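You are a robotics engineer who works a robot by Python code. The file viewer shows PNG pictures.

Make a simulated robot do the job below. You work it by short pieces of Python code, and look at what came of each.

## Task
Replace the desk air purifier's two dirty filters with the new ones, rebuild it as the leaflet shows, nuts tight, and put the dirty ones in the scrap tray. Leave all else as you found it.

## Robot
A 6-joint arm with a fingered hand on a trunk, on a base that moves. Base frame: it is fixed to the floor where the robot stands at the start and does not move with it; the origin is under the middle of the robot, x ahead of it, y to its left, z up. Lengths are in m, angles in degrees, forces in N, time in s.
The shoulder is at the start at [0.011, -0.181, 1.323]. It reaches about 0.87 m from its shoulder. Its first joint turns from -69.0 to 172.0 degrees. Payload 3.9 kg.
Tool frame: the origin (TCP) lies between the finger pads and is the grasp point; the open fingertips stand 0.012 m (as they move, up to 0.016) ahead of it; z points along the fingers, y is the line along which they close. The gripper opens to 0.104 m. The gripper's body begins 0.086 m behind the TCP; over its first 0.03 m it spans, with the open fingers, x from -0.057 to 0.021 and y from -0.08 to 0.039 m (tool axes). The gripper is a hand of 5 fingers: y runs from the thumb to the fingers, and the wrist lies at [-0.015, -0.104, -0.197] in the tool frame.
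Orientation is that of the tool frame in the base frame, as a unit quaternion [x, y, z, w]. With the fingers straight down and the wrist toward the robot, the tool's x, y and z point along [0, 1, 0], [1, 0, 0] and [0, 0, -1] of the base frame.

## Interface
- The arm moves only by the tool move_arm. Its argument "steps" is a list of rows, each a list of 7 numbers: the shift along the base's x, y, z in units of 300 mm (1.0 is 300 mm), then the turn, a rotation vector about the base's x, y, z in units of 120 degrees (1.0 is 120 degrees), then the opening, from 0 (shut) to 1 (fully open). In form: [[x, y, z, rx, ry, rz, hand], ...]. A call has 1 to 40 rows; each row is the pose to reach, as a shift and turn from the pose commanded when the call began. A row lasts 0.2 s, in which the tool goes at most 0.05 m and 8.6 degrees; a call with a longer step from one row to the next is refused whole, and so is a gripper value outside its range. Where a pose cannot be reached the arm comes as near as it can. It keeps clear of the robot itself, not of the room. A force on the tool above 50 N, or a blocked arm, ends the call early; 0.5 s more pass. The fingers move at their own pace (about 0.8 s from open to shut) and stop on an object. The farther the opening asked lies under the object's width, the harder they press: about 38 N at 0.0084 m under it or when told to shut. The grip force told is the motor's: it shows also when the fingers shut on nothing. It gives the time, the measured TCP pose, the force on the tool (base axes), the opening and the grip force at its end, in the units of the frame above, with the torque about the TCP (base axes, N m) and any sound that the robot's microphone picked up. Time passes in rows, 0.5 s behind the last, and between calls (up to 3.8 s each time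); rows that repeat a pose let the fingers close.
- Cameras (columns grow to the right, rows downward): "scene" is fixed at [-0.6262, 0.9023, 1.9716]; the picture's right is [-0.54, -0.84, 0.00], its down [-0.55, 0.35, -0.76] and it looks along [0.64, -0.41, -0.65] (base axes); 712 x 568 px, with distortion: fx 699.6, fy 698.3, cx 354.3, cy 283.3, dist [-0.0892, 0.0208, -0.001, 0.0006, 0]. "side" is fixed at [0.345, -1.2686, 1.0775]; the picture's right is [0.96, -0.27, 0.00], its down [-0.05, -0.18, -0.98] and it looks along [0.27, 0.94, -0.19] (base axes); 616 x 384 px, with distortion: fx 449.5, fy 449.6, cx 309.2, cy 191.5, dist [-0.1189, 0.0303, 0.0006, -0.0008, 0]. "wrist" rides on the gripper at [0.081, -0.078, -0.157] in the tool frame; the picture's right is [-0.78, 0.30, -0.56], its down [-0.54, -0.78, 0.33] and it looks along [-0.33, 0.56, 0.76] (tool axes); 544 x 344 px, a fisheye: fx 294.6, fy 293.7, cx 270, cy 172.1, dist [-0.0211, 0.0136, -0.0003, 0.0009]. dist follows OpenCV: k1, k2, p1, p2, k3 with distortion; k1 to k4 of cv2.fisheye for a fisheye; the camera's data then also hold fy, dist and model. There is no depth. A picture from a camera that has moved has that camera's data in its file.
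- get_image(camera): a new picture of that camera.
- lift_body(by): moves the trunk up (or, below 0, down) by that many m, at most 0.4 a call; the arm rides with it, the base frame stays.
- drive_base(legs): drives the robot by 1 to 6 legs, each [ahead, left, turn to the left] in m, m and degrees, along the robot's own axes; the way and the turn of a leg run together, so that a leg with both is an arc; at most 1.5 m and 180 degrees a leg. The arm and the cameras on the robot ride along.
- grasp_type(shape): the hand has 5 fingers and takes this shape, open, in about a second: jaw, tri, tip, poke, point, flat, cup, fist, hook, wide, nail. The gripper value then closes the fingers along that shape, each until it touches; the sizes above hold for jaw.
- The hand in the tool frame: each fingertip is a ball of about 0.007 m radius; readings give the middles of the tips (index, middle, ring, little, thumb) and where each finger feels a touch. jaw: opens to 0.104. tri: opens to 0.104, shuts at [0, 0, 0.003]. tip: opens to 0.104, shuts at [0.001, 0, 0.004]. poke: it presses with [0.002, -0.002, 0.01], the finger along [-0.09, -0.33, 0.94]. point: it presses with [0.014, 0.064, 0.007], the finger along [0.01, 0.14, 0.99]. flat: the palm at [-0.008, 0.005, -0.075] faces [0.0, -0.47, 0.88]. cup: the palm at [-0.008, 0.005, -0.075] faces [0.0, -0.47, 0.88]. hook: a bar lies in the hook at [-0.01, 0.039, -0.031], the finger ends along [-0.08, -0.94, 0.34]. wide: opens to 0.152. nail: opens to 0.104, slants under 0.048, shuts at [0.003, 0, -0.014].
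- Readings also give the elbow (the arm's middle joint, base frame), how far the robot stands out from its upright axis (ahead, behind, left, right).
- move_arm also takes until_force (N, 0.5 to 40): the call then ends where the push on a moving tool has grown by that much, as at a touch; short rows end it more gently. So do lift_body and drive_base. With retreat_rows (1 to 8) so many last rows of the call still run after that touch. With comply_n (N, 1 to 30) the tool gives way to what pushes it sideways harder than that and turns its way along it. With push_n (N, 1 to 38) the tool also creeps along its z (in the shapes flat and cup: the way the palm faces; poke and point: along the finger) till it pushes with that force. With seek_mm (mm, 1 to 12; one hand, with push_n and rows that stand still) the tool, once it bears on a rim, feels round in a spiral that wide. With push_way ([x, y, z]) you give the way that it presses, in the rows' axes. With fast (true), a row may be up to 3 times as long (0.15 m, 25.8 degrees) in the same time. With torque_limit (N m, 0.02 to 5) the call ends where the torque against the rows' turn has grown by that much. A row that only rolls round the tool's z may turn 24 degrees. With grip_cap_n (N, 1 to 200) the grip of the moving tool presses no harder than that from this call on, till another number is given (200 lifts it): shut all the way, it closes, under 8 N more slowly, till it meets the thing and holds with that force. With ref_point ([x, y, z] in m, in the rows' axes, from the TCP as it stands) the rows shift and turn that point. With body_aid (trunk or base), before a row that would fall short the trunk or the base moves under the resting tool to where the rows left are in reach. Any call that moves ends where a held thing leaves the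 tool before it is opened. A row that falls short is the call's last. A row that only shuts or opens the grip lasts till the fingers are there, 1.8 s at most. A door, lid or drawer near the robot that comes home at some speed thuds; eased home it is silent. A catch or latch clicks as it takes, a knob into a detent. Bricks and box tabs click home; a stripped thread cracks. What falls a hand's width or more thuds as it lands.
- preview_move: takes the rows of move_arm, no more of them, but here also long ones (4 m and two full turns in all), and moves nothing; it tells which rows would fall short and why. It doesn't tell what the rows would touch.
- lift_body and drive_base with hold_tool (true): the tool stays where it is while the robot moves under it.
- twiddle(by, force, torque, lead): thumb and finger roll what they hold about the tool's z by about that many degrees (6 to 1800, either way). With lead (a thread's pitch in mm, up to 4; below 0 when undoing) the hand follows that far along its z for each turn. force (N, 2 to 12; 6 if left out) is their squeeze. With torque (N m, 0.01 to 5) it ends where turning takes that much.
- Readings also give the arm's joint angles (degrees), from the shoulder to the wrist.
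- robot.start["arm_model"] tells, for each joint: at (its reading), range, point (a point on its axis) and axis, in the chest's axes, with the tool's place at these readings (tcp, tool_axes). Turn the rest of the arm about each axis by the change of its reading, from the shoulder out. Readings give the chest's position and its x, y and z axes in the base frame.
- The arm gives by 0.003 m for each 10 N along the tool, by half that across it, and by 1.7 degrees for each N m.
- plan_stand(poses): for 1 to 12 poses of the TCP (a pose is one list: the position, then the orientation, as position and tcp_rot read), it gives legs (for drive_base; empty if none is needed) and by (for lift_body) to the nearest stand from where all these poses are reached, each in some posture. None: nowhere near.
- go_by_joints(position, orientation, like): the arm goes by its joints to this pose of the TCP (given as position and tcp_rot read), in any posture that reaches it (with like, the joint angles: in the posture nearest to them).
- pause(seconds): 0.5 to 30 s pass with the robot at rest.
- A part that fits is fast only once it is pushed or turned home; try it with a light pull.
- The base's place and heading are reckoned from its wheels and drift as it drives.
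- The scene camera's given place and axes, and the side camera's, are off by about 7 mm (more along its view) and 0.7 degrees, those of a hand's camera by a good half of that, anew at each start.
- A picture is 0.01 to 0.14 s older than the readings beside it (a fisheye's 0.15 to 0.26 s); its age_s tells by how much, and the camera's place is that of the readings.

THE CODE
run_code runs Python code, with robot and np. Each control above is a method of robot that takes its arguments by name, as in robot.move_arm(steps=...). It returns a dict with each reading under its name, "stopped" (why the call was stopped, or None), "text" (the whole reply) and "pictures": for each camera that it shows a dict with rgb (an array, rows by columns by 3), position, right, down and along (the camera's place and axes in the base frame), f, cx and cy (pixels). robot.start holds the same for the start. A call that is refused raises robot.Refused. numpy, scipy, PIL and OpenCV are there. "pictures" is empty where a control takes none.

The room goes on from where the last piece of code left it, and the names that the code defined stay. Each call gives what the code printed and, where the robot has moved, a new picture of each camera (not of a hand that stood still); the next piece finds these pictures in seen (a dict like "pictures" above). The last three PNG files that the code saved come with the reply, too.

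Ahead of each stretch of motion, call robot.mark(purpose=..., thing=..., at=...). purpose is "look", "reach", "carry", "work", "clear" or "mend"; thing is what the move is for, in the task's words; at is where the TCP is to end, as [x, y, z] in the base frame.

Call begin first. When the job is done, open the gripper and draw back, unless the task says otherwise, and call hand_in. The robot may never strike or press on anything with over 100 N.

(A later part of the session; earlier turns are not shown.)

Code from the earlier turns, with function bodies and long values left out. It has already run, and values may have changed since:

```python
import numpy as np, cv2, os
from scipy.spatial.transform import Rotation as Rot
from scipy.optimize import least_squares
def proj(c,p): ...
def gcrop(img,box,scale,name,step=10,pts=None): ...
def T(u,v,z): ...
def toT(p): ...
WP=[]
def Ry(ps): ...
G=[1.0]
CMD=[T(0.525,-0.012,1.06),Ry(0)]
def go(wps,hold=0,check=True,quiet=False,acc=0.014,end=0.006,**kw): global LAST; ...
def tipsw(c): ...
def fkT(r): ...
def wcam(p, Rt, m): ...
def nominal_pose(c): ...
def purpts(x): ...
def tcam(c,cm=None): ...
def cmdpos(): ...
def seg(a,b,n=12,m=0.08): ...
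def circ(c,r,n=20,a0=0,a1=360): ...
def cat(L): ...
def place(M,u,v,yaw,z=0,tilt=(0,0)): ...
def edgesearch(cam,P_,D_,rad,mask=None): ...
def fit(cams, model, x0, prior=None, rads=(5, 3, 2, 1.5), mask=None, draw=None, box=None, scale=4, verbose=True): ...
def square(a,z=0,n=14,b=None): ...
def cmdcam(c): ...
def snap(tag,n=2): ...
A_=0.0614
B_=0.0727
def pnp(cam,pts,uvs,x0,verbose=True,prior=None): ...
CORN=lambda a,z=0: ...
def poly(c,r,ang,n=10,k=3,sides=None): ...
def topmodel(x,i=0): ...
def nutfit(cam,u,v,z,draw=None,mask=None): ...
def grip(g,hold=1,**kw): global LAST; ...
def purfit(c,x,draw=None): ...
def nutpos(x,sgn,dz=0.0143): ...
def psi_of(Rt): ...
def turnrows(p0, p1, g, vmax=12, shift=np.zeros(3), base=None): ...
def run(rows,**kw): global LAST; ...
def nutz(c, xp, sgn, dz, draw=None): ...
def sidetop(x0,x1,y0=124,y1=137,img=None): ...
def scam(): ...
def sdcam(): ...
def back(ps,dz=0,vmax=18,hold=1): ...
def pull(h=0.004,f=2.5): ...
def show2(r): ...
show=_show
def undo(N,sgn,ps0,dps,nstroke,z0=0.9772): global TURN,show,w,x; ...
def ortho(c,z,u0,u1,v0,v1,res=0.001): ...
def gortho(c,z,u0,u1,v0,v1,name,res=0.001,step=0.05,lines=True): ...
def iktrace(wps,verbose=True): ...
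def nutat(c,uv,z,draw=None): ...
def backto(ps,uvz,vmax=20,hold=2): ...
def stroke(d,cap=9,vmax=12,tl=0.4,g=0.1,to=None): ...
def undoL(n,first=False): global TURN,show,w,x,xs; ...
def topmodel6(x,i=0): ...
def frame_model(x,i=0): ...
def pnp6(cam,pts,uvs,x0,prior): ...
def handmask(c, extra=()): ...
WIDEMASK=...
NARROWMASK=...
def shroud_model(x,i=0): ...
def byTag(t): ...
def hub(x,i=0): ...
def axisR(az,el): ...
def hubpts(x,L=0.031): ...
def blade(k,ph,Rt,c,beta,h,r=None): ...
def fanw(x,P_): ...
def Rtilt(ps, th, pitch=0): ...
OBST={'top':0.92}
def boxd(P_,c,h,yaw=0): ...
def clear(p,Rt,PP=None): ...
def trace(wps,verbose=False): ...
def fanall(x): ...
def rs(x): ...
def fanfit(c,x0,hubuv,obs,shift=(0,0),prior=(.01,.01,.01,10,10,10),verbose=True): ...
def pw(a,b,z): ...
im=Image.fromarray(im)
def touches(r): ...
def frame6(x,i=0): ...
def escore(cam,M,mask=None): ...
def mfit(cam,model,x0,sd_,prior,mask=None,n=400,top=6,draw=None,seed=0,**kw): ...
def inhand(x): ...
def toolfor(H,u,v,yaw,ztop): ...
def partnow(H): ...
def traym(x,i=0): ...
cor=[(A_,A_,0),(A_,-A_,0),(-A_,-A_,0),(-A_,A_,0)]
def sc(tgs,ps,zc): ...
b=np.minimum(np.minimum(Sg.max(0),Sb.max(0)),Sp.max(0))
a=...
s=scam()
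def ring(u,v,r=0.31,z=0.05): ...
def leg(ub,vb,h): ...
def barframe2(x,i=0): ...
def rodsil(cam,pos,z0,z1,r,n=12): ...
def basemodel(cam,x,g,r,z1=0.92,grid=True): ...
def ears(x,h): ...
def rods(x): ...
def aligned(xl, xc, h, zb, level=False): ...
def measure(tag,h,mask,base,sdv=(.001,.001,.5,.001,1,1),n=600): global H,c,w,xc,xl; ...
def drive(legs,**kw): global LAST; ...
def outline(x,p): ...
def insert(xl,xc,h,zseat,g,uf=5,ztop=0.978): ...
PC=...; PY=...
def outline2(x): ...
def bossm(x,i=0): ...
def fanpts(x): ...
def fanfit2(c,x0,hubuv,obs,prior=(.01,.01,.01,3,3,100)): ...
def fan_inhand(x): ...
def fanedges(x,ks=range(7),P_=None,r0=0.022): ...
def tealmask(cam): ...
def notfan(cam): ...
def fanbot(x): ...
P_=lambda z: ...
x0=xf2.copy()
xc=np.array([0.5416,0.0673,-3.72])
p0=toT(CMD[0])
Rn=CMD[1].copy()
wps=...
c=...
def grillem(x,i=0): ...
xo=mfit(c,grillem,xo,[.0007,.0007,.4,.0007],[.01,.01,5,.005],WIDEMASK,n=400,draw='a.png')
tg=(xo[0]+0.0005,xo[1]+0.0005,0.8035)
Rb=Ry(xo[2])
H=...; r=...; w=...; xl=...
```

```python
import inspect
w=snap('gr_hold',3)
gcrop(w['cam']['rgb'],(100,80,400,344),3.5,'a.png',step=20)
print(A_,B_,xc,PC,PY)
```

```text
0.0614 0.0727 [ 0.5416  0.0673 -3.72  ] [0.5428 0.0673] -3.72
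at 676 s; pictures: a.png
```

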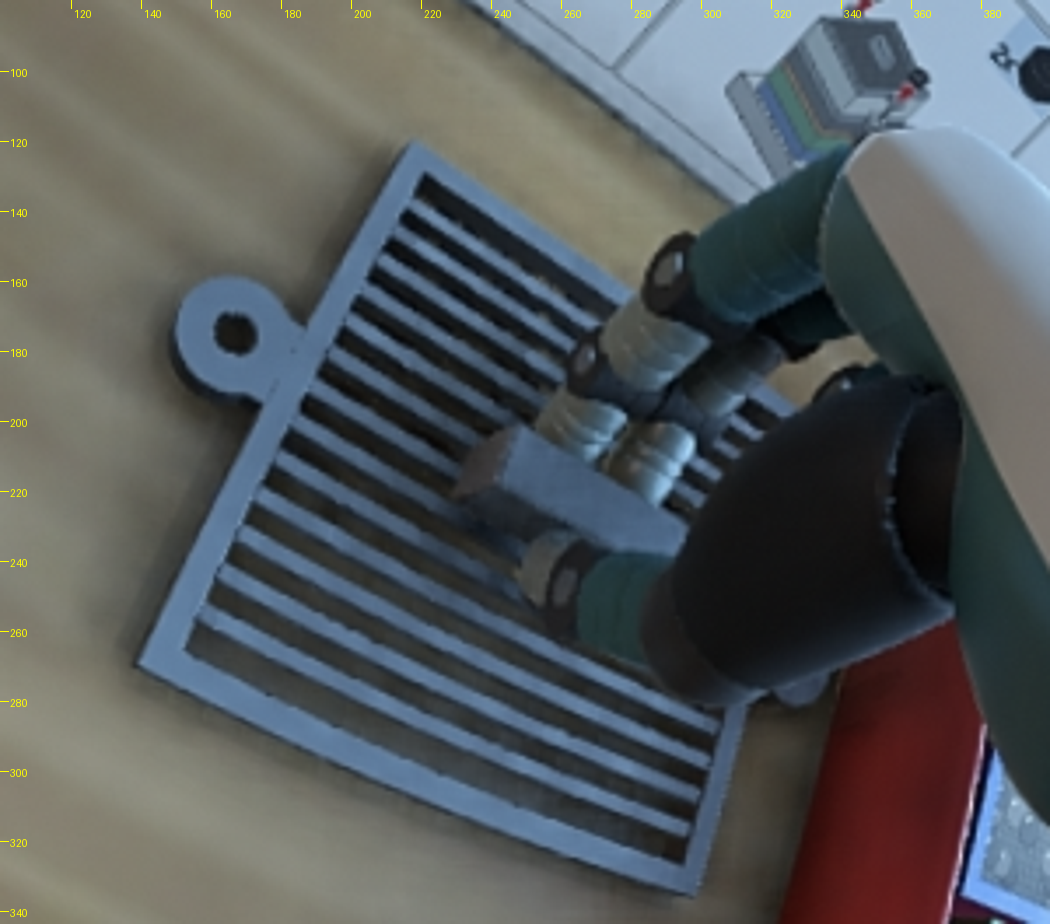

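```python
c=w['cam']
cor=[(A_,A_,0),(-A_,A_,0),(-A_,-A_,0),(0,B_,0)]
x0=pnp(c,cor,[(218.1,119.5),(138.6,268.6),(298.1,335.2),(166.9,174.4)],[0.6075,-0.2397,0.8,0.7915,0,0],prior=[.02,.02,5,.01,3,3])
xl=mfit(c,grillem,x0,(.0005,.0005,.3,.0005,.5,.5),[.01,.01,5,.01,5,5],NARROWMASK,n=300,draw='b.png')
H=inhand(xl); print(H[0],partnow(H))
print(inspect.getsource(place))
```

```text
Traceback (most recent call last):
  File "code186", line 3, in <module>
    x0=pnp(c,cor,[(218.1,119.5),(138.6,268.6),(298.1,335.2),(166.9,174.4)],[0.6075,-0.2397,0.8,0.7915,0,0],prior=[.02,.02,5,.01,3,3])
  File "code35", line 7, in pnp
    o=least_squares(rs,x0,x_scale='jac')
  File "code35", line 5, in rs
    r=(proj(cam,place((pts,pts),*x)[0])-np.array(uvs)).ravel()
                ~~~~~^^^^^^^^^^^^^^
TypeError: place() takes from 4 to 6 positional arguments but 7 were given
at 676 s; pictures: none, as the robot has not moved
```

```python
def pnp6(cam,pts,uvs,x0,prior):
    pts=np.array(pts,float); x0=np.array(x0,float)
    def rs(x): return np.r_[(proj(cam,place((pts,pts),x[0],x[1],x[2],x[3],x[4:6])[0])-np.array(uvs)).ravel(),0.5*(x-x0)/np.array(prior)]
    o=least_squares(rs,x0,x_scale='jac'); print('pnp',o.x.round(4),np.abs(o.fun).max().round(2)); return o.x
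x0=pnp6(c,cor,[(218.1,119.5),(138.6,268.6),(298.1,335.2),(166.9,174.4)],[0.6075,-0.2397,0.8,0.7915,0,0],[.02,.02,5,.01,3,3])
xl=mfit(c,grillem,x0,(.0005,.0005,.3,.0005,.5,.5),[.01,.01,5,.01,5,5],NARROWMASK,n=300,draw='b.png')
H=inhand(xl); print(H[0],partnow(H))
```

```text
pnp [ 0.6073 -0.2388  1.0753  0.7904 -0.3347  0.0309] 0.3
score 7.0 fit n 76 med 0.13 inl 0.87 x [ 0.6068 -0.2387  1.1849  0.7911 -0.0284  0.4382]
[ 0.0006 -0.0047  0.0124] [ 0.6068 -0.2387  1.1849  0.7911 -0.0284  0.4382]
at 676 s; pictures: b.png
```

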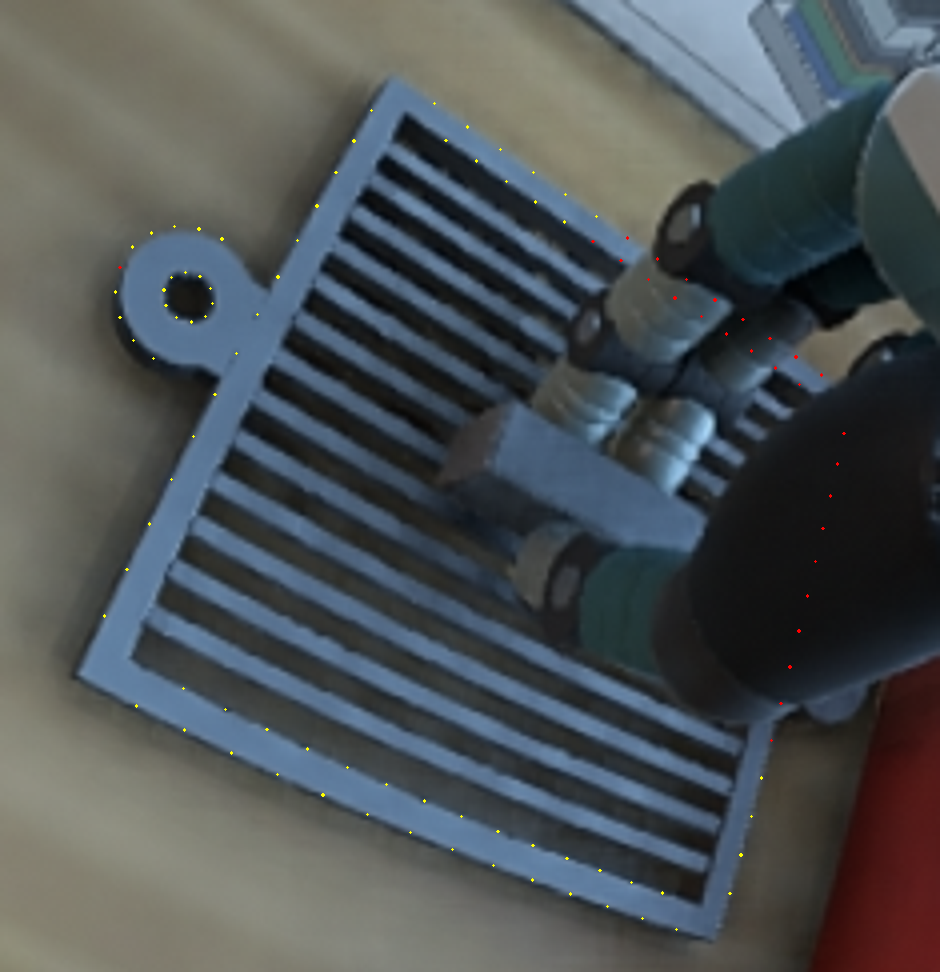

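```python
ph,Rh=aligned(xl,xc,0.008,0.987)
print(ph,psi_of(Rh),toT(CMD[0]),OBST)
p0=toT(CMD[0])
wps=[((p0[0],p0[1],0.85),CMD[1],0,0.02,0.02),((0.603,-0.205,0.97),-1,0,0.045,0.05),((0.582,-0.11,1.02),-3,0,0.045,0.04),((ph[0]+0.003,ph[1]-0.015,1.015),Rh,0,0.04,0.012),(ph,Rh,0,0.012)]
o=trace(wps,True)
```

```text
(np.float64(0.5463311552731832), np.float64(0.06636729833777047), np.float64(1.0073894735706548)) -4.096898754385136 [ 0.6115 -0.2392  0.8035] {'top': 0.957}
[ 0.612 -0.239  0.818] [ 11.  37.  66.  23. -46.  23.] 0.08 R3 0.014
[ 0.611 -0.239  0.837] [  9.  39.  70.  24. -49.  25.] 0.084 R3 0.033
[ 0.61  -0.234  0.867] [  8.  42.  76.  25. -54.  28.] 0.089 R3 0.063
[ 0.608 -0.223  0.907] [  7.  44.  84.  25. -60.  32.] 0.088 R3 0.103
[ 0.604 -0.209  0.947] [  7.  47.  91.  26. -67.  36.] 0.08 rodR 0.142
[ 0.598 -0.182  0.98 ] [ 10.  45.  96.  24. -75.  38.] 0.077 rodR 0.152
[ 0.59  -0.145  1.001] [ 15.  39. 100.  18. -83.  38.] 0.081 rodR 0.141
[ 0.582 -0.107  1.016] [ 19.  32. 101.  11. -89.  35.] 0.089 rodR 0.119
[ 0.574 -0.069  1.019] [ 23.  23. 101.   3. -92.  33.] 0.098 rodR 0.097
[ 0.566 -0.031  1.018] [ 26.  16.  99.  -5. -93.  31.] 0.108 rodR 0.083
[0.558 0.006 1.016] [ 28.   8.  97. -12. -93.  30.] 0.116 rodR 0.076
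[0.552 0.038 1.015] [ 30.   3.  94. -18. -92.  29.] 0.122 rodR 0.069
[0.548 0.057 1.012] [ 30.  -0.  92. -21. -91.  30.] 0.125 rodR 0.066
[0.546 0.066 1.007] [ 31.  -2.  91. -22. -90.  30.] 0.126 rodR 0.064
ik: rows 14 err 0.0000 s 0.077 dq 8 q2 -2..47 {'rodL': 0.099, 'rodR': 0.064, 'pur': 0.078, 'table': 0.062, 'R3': 0.014, 'tray': 0.045, 'leaf': 0.101}
at 676 s; pictures: none, as the robot has not moved
```

```python
robot.mark(purpose="carry",thing="grille",at=[float(v) for v in T(ph[0],ph[1],0.977)])
r=go(wps,hold=2,end=0.0035)
print(touches(r))
def measureg(tag,sdv=(.001,.001,.7,.001,1,1),n=600):
    global H,w,c,xl,xc
    w=snap(tag,3); c=w['cam']
    xl=mfit(c,grillem,partnow(H),sdv,[.01,.01,5,.01,5,5],NARROWMASK,n=n,draw='b.png'); H=inhand(xl)
    xc=fit(c,lambda x,i:outline2(x),xc,prior=[.01,.01,3],rads=(2.5,1.5,1.2),draw='a.png',scale=6)
    print('ear-rod mm',((ears(xl,0.008)[:,:2]-rods(xc))*1000).round(1).tolist(),ears(xl,0.008)[:,2])
if r['stopped'] is None: measureg('gr_hover')
```

```text
TCP(table) [0.5463 0.065  1.0083] rot [ 0.11 -0.35 -4.11] {'t': 680.2, 'stopped': None, 'contact_force': [-0.5, 0.7, 1.0], 'wrist_torque': [0.01, -0.03, 0.01], 'gripper_width': 0.0075, 'gripper_force': 13.5, 'joint angles': [30.2, -2.0, 0.0, 92.0, -22.9, -90.2, 29.9]}
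    ['mean force: [0.05, 0.12, -0.3]', 'touch: [[0.0079, 0.0042, 0.0039], [-0.0089, 0.0045, 0.0031], -, -, [0.0, -0.0098, 0.0032]]', "joints allow a turn about the tool's z of: [70.0, -130.0]"]
    cmd [0.5463 0.0664 1.0074] rows 16
[('I', [0.5511, 0.0739, 1.0035], 'ball z 1.0028'), ('M', [0.5502, 0.0572, 1.0043], 'ball z 1.0030'), ('T', [0.5366, 0.0671, 1.0042], 'ball z 1.0047')]
score 6.36 fit n 74 med 0.18 inl 0.82 x [ 0.5425  0.0665 -3.4734  0.9934 -3.6225  0.8075]
fit n 50 med 0.08 inl 0.98 x [ 0.5412  0.0664 -4.1785]
ear-rod mm [[0.2, -0.4], [2.1, -0.3]] [0.9809 0.99  ]
at 680 s; pictures: scene, wrist, side, b.png, a.png
```

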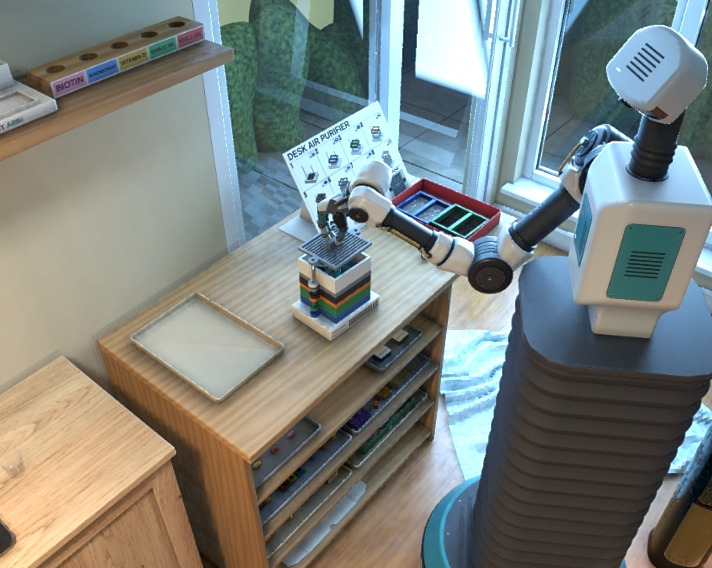

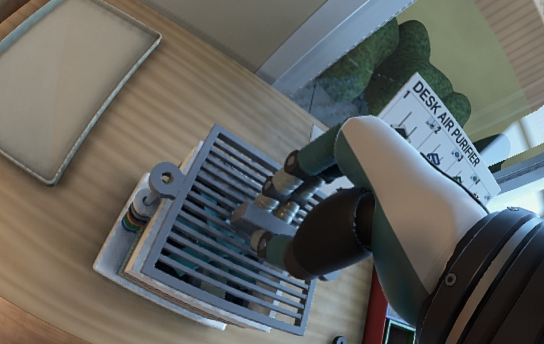

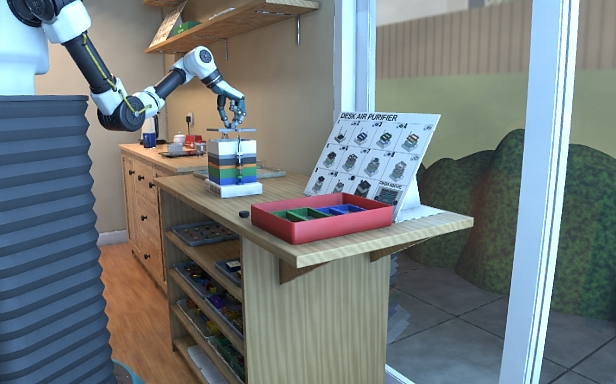

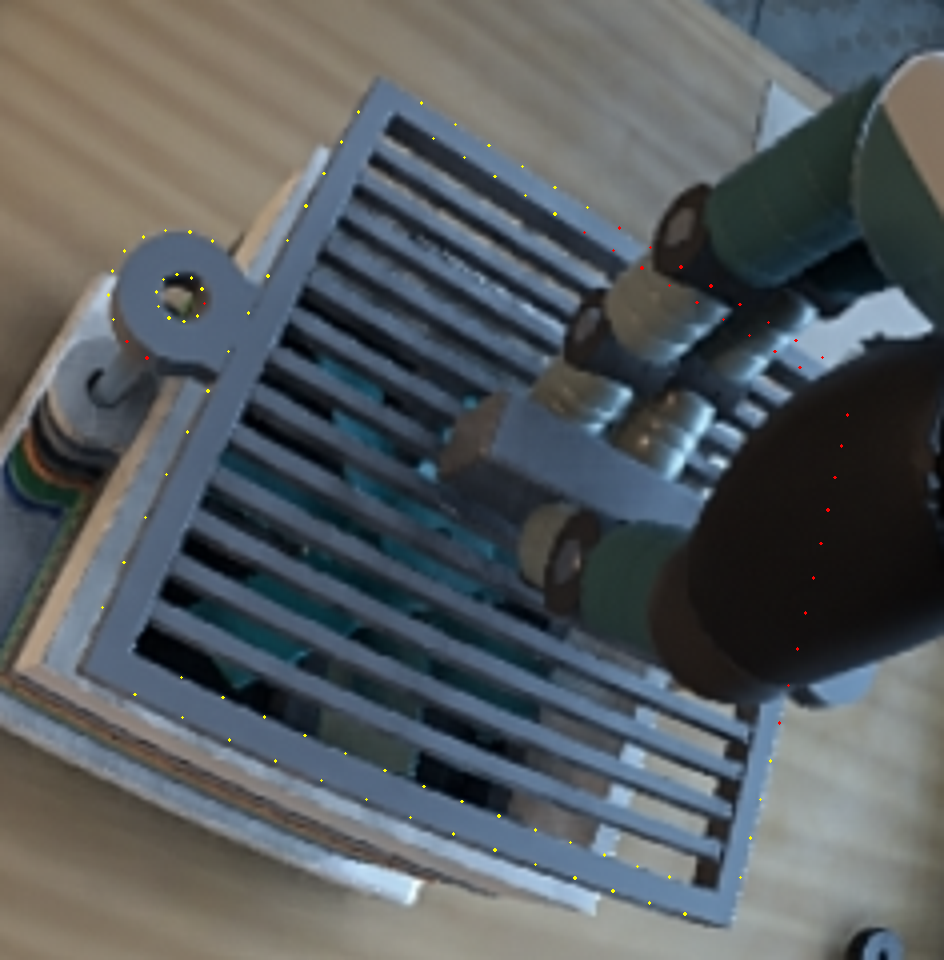

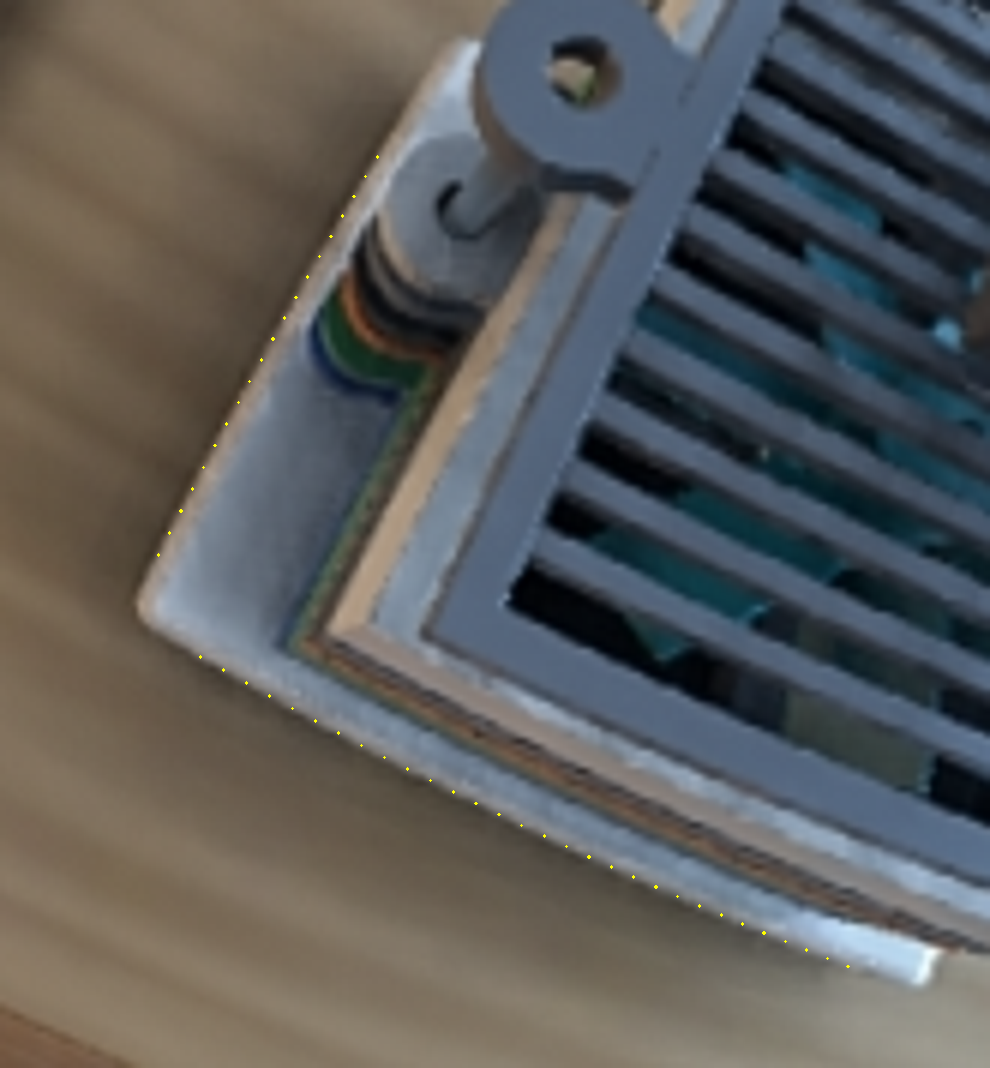

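```python
c0=byTag['gr_hold']['cam'] if 'gr_hold' in byTag else None
a=c0['rgb'].astype(float); b=c['rgb'].astype(float)
im=np.stack([a.mean(2),b.mean(2),b.mean(2)],2).astype(np.uint8)
gcrop(im,(120,100,360,344),4,'a.png',step=20)
gcrop(c['rgb'],(120,100,360,344),4,'b.png',step=20,pts=proj(c,place((np.array(cor,float),)*2,*xl[:4],xl[4:6])[0]))
s=scam(); 
gcrop(s['rgb'],(280,215,390,300),9,'c.png',step=20,pts=proj(s,place((np.array(cor+[(A_,-A_,0),(0,-B_,0)],float),)*2,*xl[:4],xl[4:6])[0]))
```

```text
Traceback (most recent call last):
  File "code190", line 1, in <module>
    c0=byTag['gr_hold']['cam'] if 'gr_hold' in byTag else None
                                  ^^^^^^^^^^^^^^^^^^
TypeError: argument of type 'function' is not iterable
at 680 s; pictures: none, as the robot has not moved
```

```python
c0=byTag('gr_hold')['cam']
a=c0['rgb'].astype(float); b=c['rgb'].astype(float)
im=np.stack([a.mean(2),b.mean(2),b.mean(2)],2).astype(np.uint8)
gcrop(im,(120,100,360,344),4,'a.png',step=20)
gcrop(c['rgb'],(120,100,360,344),4,'b.png',step=20,pts=proj(c,place((np.array(cor,float),)*2,*xl[:4],xl[4:6])[0]))
s=scam(); 
gcrop(s['rgb'],(280,215,390,300),9,'c.png',step=20,pts=proj(s,place((np.array(cor+[(A_,-A_,0),(0,-B_,0)],float),)*2,*xl[:4],xl[4:6])[0]))
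```

```text
at 680 s; pictures: a.png, b.png, c.png
```

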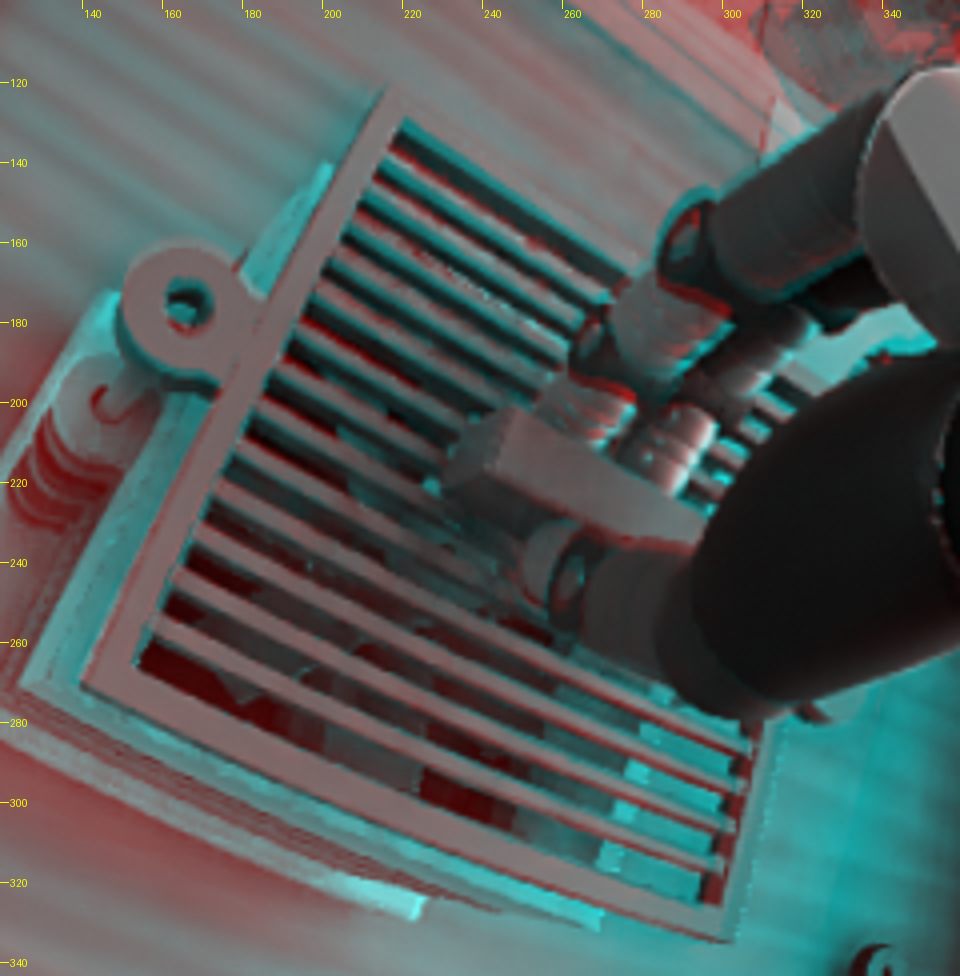

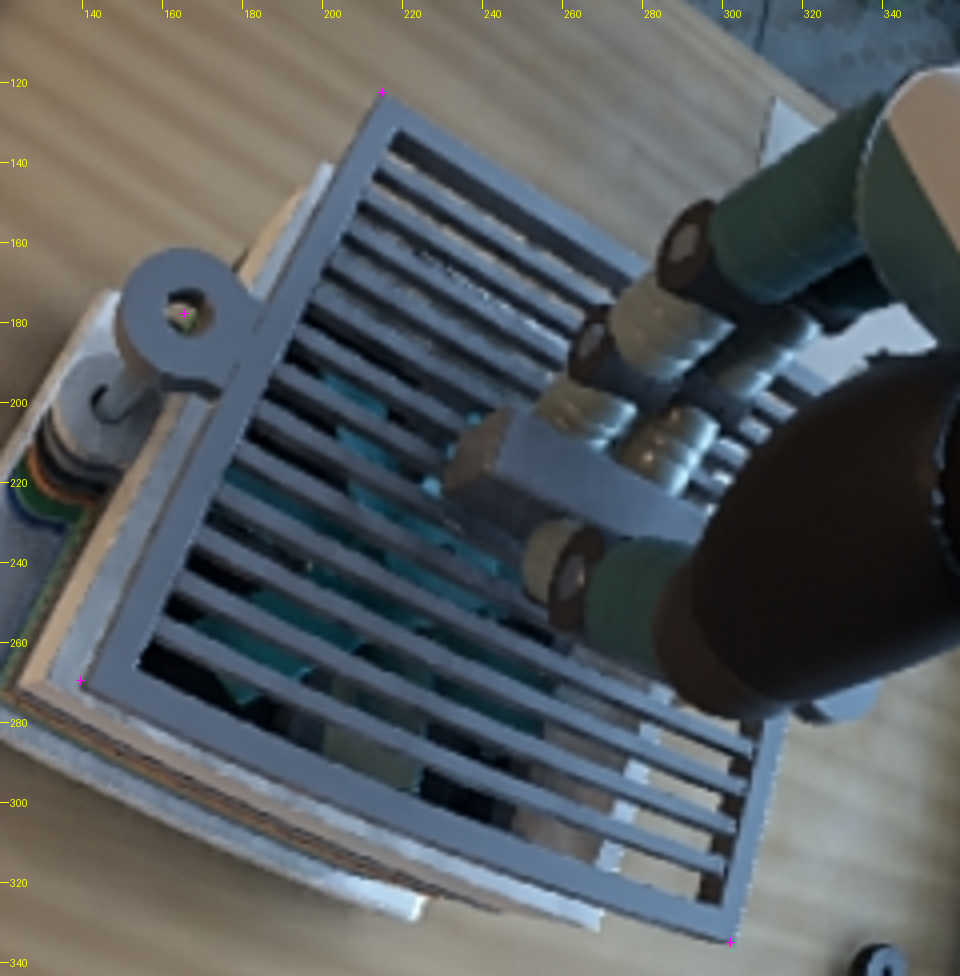

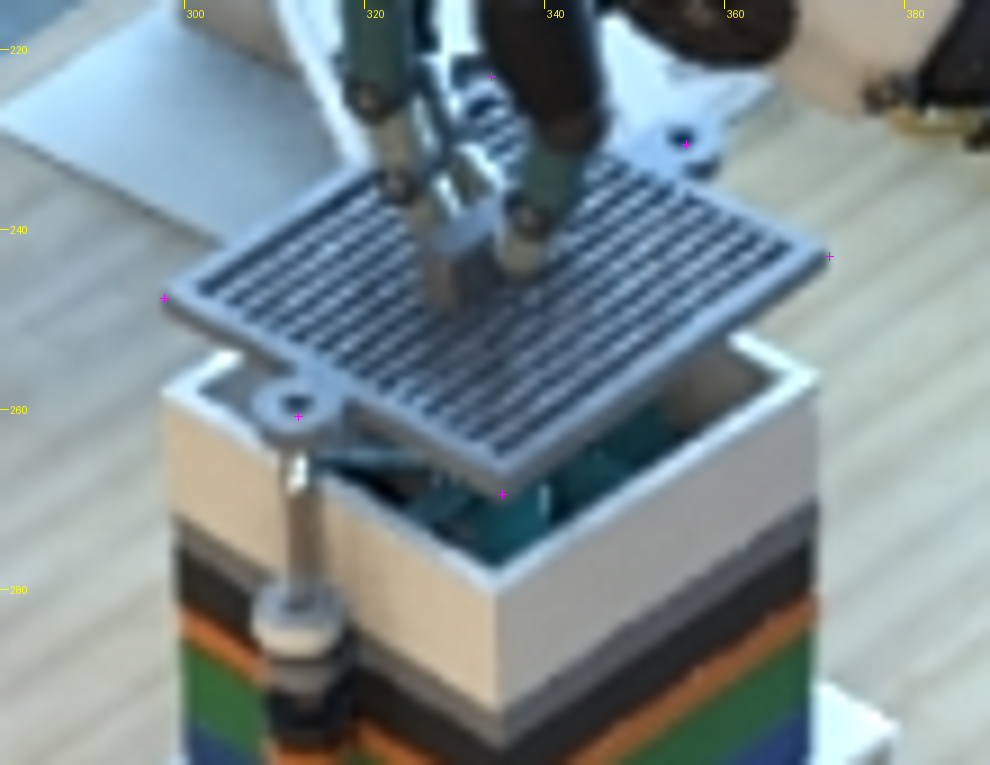

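```python
xl2=xl.copy(); xl2[4]=-3.2; xl2[5]=0.4
xc2=xc.copy(); xc2[2]=-4.0
def insertL(xl,xc,h,zseat,g,uf=5,ztop=0.978):
    pa,Ra_=aligned(xl,xc,h,ztop+0.003,True); pb,_=aligned(xl,xc,h,ztop-0.010,True); pc_,_=aligned(xl,xc,h,zseat+0.005,True); pd_,_=aligned(xl,xc,h,zseat-0.006,True)
    wps=[(pa,Ra_,g,0.005,0.0005),(pb,Ra_,g,0.003,0.002),(pc_,Ra_,g,0.005,0.002),(pd_,Ra_,g,0.0025)]
    r=go(wps,until_force=uf,end=0.0025); print(touches(r),'part',partnow(H)); return r
r=insertL(xl2,xc2,0.008,0.9565,0,uf=4)
```

```text
TCP(table) [0.5449 0.0644 0.9914] rot [ 3.22 -0.91 -4.85] {'t': 682.7, 'stopped': "stopped in row 10: the force on the tool changed by as much as was asked; the commanded pose now lies on the row's line, as far along as the tool got", 'contact_force': [0.3, -0.3, -0.9], 'wrist_torque': [0.0, 0.02, -0.03], 'gripper_width': 0.0079, 'gripper_force': 13.6, 'joint angles': [27.4, -1.0, 0.0, 93.1, -20.3, -87.1, 32.8]}
    ['touch: [[0.0074, 0.0031, 0.0041], [-0.0093, 0.0043, 0.0026], -, -, [0.0006, -0.0104, 0.0036]]', "joints allow a turn about the tool's z of: [80.0, -140.0]", "stopped in row 10: the force on the tool changed by as much as was asked; the commanded pose now lies on the row's line, as far along as the tool got"]
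    cmd [0.545  0.0654 0.9914] rows 14
[('I', [0.5487, 0.0727, 0.9878], 'ball z 0.9885'), ('M', [0.5485, 0.0559, 0.9884], 'ball z 0.9881'), ('T', [0.5347, 0.0671, 0.9877], 'ball z 0.9878')] part [ 0.5414  0.0664 -4.2271  0.9774 -0.3743  0.0006]
at 683 s; pictures: scene, wrist, side
```

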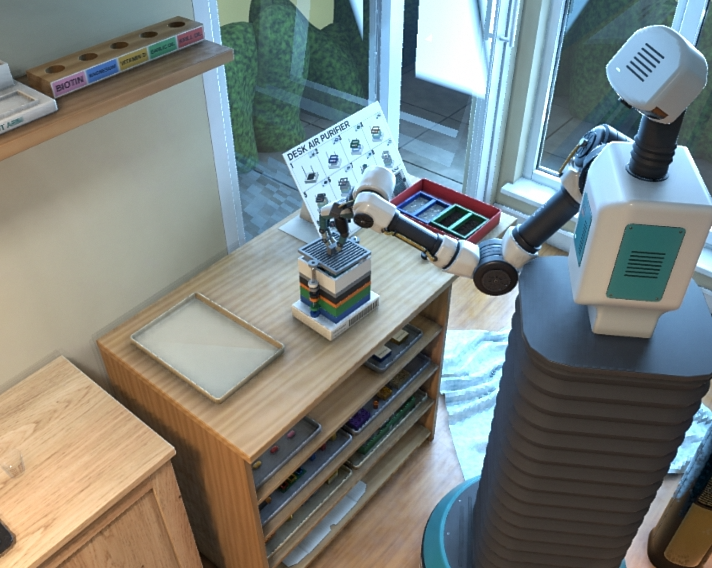

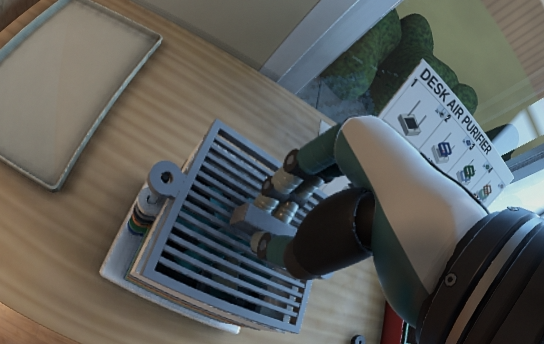

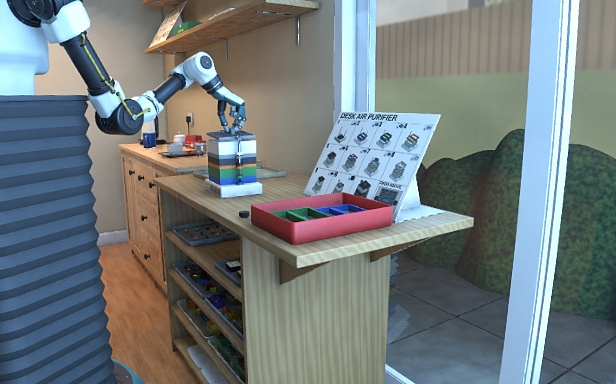

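```python
measureg('gr_stop',sdv=(.001,.001,.7,.001,2,2),n=800)
s=scam(); sd=sdcam()
pts=np.array([T(*p,0.978) for p in rods(xc)])
gcrop(s['rgb'],(280,215,390,300),9,'c.png',step=20,pts=proj(s,pts))
gcrop(sd['rgb'],(195,105,275,165),12,'a.png',step=20,pts=proj(sd,pts))
```

```text
score 6.48 fit n 76 med 0.2 inl 0.84 x [ 0.5408  0.0665 -2.5207  0.9781  5.0335 -1.6139]
fit n 50 med 0.09 inl 0.98 x [ 0.5415  0.0672 -3.6904]
ear-rod mm [[-2.0, -0.1], [1.2, 0.2]] [0.9765 0.9637]
at 683 s; pictures: b.png, c.png, a.png
```

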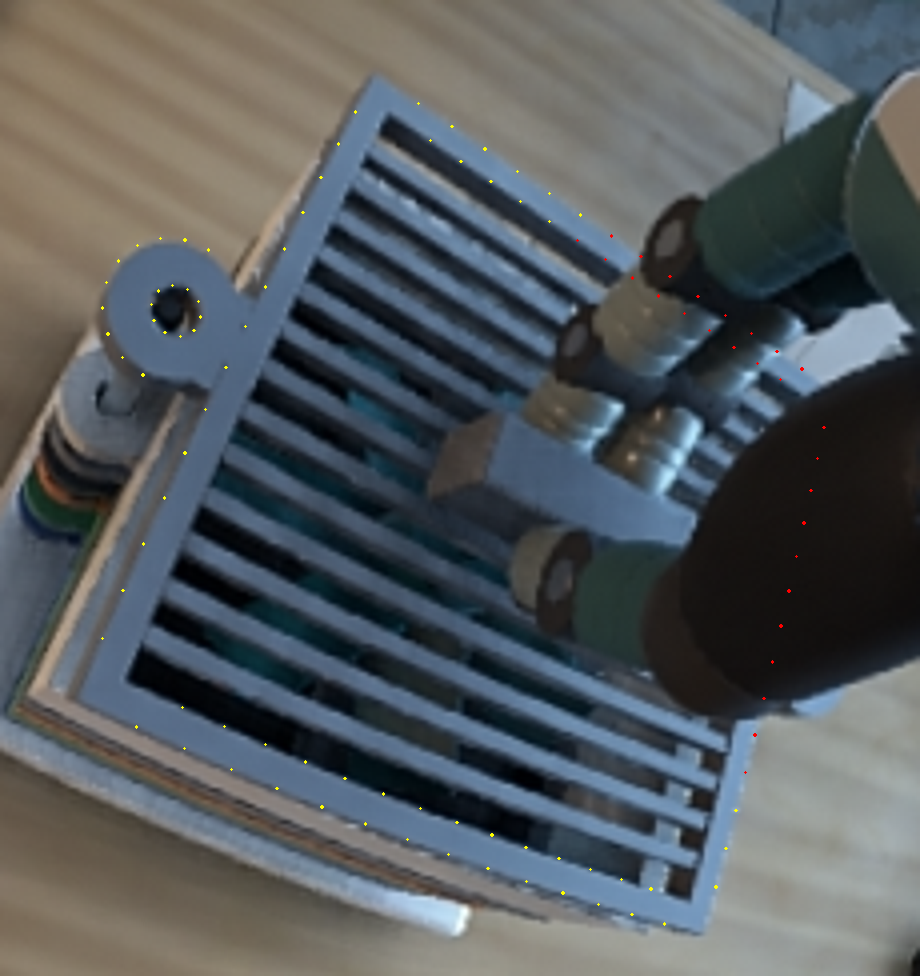

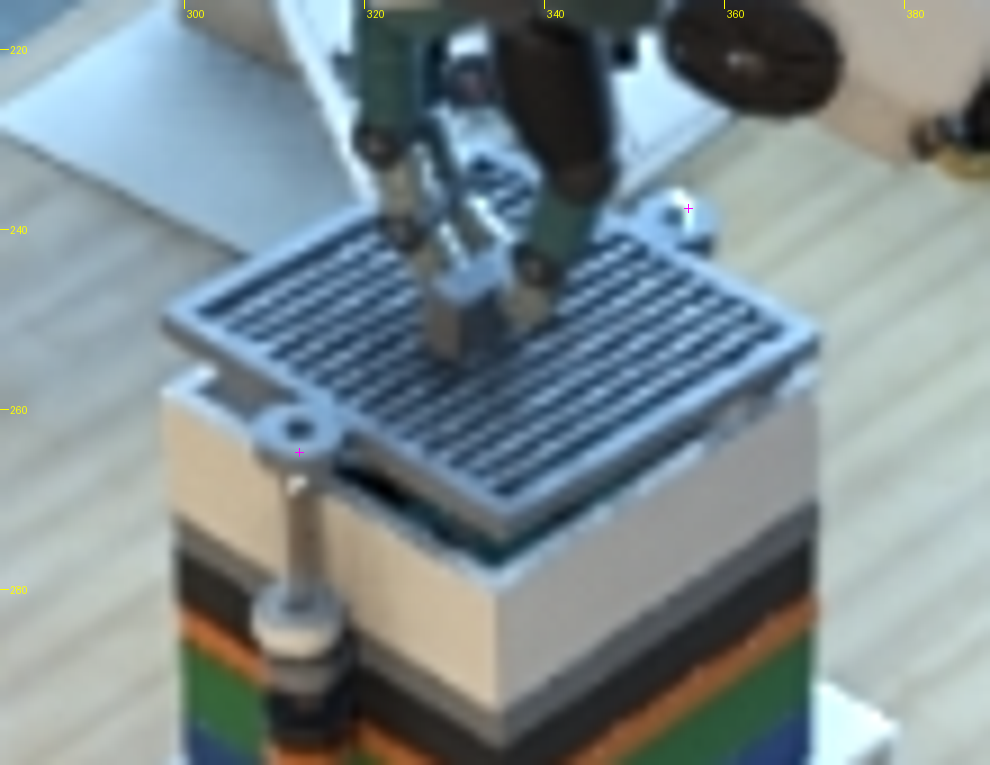

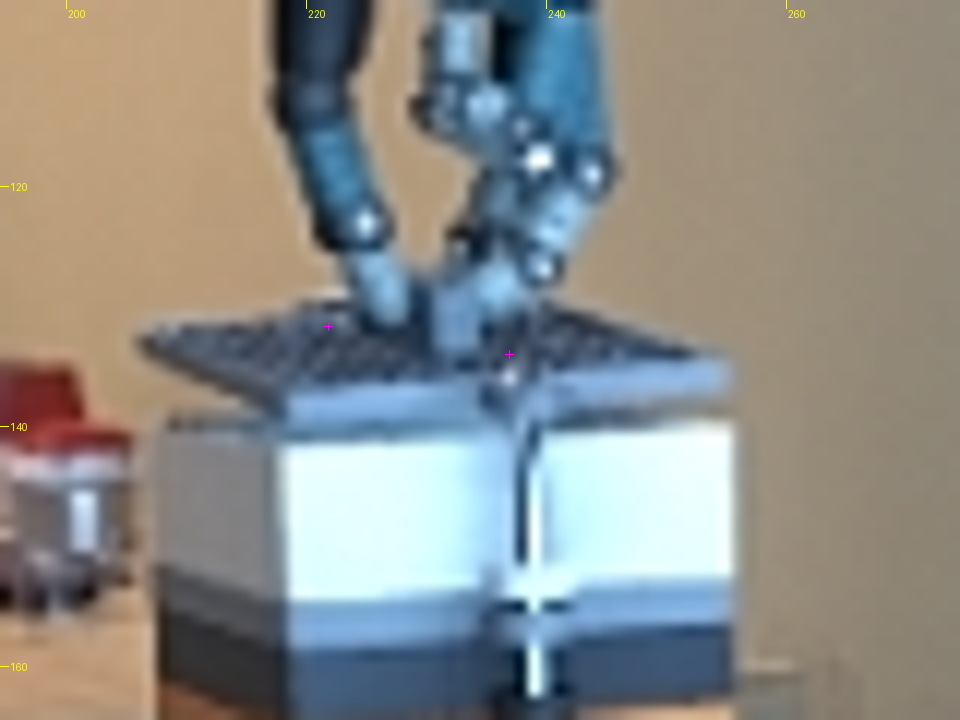

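```python
Hh=inhand(xl); print(partnow(Hh), toT(CMD[0]))
# step 1: yaw about z and shift so both ears are centred (a little beyond for the left ear)
xt=xc.copy(); xt[2]=-3.9; xt[0]+=0.0003
zb=ears(xl,0.008)[:,2].mean()
p1,R1=aligned(xl,xt,0.008,zb+0.0005)
# step 2: level most of the tilt while lowering
xl3=xl.copy(); xl3[4]=4.5; xl3[5]=-1.0
p2,R2=aligned(xl3,xt,0.008,0.9635,True)
p3,_=aligned(xl3,xt,0.008,0.9505,True)
print(np.round(p1,4),np.round(p2,4),np.round(p3,4),Rot.from_matrix(R2@CMD[1].T).as_rotvec(degrees=True))
r=go([(p1,R1,0,0.0025,0.0002),(p2,R2,0,0.005,0.001),(p3,R2,0,0.0025)],until_force=4,end=0.0025)
print(touches(r),'part',partnow(Hh))
```

```text
[ 0.5408  0.0665 -2.5207  0.9781  5.0335 -1.6139] [0.545  0.0654 0.9914]
[0.5456 0.0653 0.9919] [0.5462 0.067  0.9848] [0.5462 0.067  0.9718] [-4.6075 -0.1497 -1.3786]
TCP(table) [0.5456 0.0664 0.9786] rot [-1.07  0.49 -6.15] {'t': 686.1, 'stopped': "stopped in row 14: the force on the tool changed by as much as was asked; the commanded pose now lies on the row's line, as far along as the tool got", 'contact_force': [0.4, 1.0, 0.1], 'wrist_torque': [-0.02, -0.01, -0.01], 'gripper_width': 0.0082, 'gripper_force': 13.9, 'joint angles': [28.7, -2.5, 0.0, 88.2, -24.8, -86.9, 32.9]}
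    ['touch: [[0.0074, 0.0036, 0.0043], [-0.0093, 0.0043, 0.0041], -, -, [-0.0005, -0.0112, 0.0025]]', "joints allow a turn about the tool's z of: [100.0, -140.0]", "stopped in row 14: the force on the tool changed by as much as was asked; the commanded pose now lies on the row's line, as far along as the tool got"]
    cmd [0.5461 0.067  0.9776] rows 14
[('I', [0.5504, 0.0739, 0.9732], 'ball z 0.9739'), ('M', [0.5493, 0.0573, 0.9737], 'ball z 0.9735'), ('T', [0.5349, 0.0677, 0.9752], 'ball z 0.9751')] part [ 0.5416  0.0673 -3.8225  0.9643  0.7329 -0.2308]
at 686 s; pictures: scene, wrist, side
```

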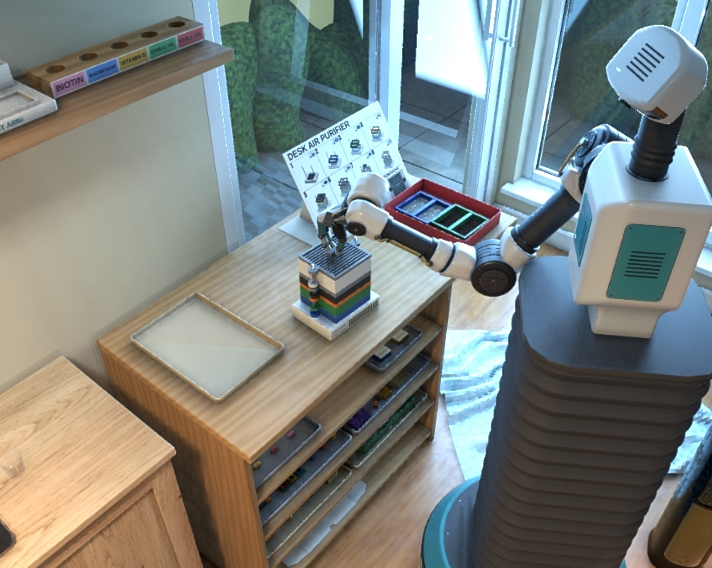

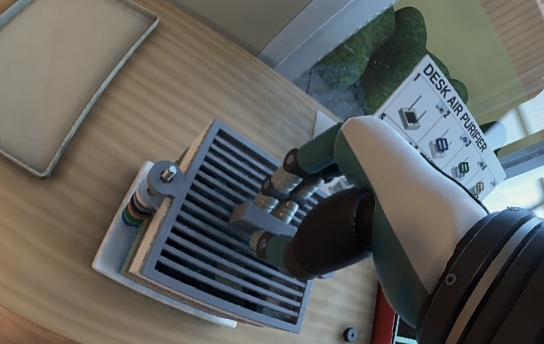

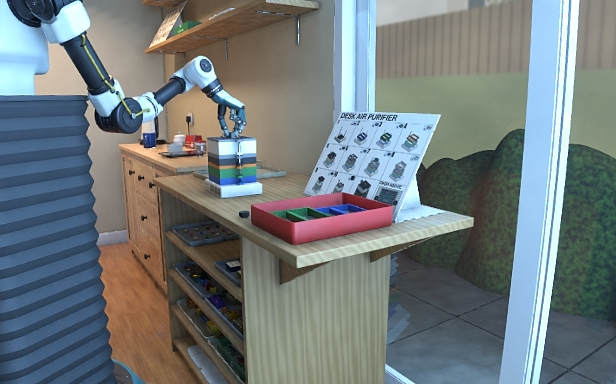

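```python
measureg('gr_seat',sdv=(.001,.001,.7,.001,1,1),n=500)
s=scam(); sd=sdcam()
pts=np.array([T(*p,0.978) for p in rods(xc)])
gcrop(s['rgb'],(280,215,390,300),9,'c.png',step=20,pts=proj(s,pts))
gcrop(sd['rgb'],(195,105,275,225),8,'a.png',step=20,pts=proj(sd,pts))
gcrop(c['rgb'],(120,130,400,344),4,'b.png',step=20,pts=proj(c,np.array([T(0.4975,-0.261,0.797),T(0.4375,-0.261,0.797),pts[0]])))
print([q['tag'] for q in WP])
```

```text
score 6.35 fit n 77 med 0.16 inl 0.84 x [ 0.5422  0.0672 -3.9494  0.9637 -0.5575 -0.7155]
fit n 50 med 0.08 inl 0.98 x [ 0.5428  0.0678 -3.7866]
ear-rod mm [[-0.3, -0.6], [-0.8, -0.6]] [0.955  0.9564]
['standA', 'aboveR', 'nearR', 'atR', 'R1turn', 'freed', 'R-14', 'Rgrip', 'R+21', 'R+86', 'R-44', 'R-44b', 'R-44', 'R-44', 'pull', 'R-50', 'R-50', 'R-50', 's', 's', 's', 's', 's', 's', 'nutR held', 'nutR down', 'aboveL', 'L1', 'L slip', 'tri above L', 'tri L', 'tri L25', 'tri L37', 'tri L59', 'tri L76', 'L-10', 's', 's', 's', 's', 's', 's', 's', 's', 's', 's', 's', 's', 'nutL held', 'above grille', 'grille gripped', 'grille lifted', 'grille down', 'above shroud', 'shroud near', 'shroud gripped', 'shroud lifted', 'shroud down', 'above fan', 'fan gripped', 'fan lifting', 'fan fell', 'fan pre', 'fan pre2', 'fan at', 'fan grip', 'fan lift', 'fan up', 'above grey', 'grey near', 'grey gripped', 'grey lifted', 'grey over shroud', 'grey down', 'above black', 'black lifted', 'black down', 'above orange', 'orange lifted', 'orange lifted', 'orange over', 'orange down', 'above green', 'green gripped', 'green lifted', 'green over tray', 'above blue', 'blue lifted', 'blue over tray', 'after drive A', 'after drive A', 'above new blue', 'new blue gripped', 'new blue hover', 'new blue hover2', 'new blue on', 'new blue seated', 'above new green', 'new green gripped',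 'after drive S0', 'new green hover', 'new green hover2', 'new green in', 'above orange 2', 'orange gripped 2', 'orange hover', 'orange hover2', 'orange in', 'above black 2', 'black gripped 2', 'black hover', 'black hover2', 'black in', 'above grey 2', 'grey gripped 2', 'grey hover', 'grey in', 'above fan 2', 'fan gripped 2', 'fan hover', 'fan on', 'above shroud 2', 'shroud gripped 2', 'shroud hover', 'shroud in', 'above grille 2', 'grille gripped 2', 'gr_hold', 'gr_hover', 'gr_stop', 'gr_seat']
at 686 s; pictures: c.png, a.png, b.png
```

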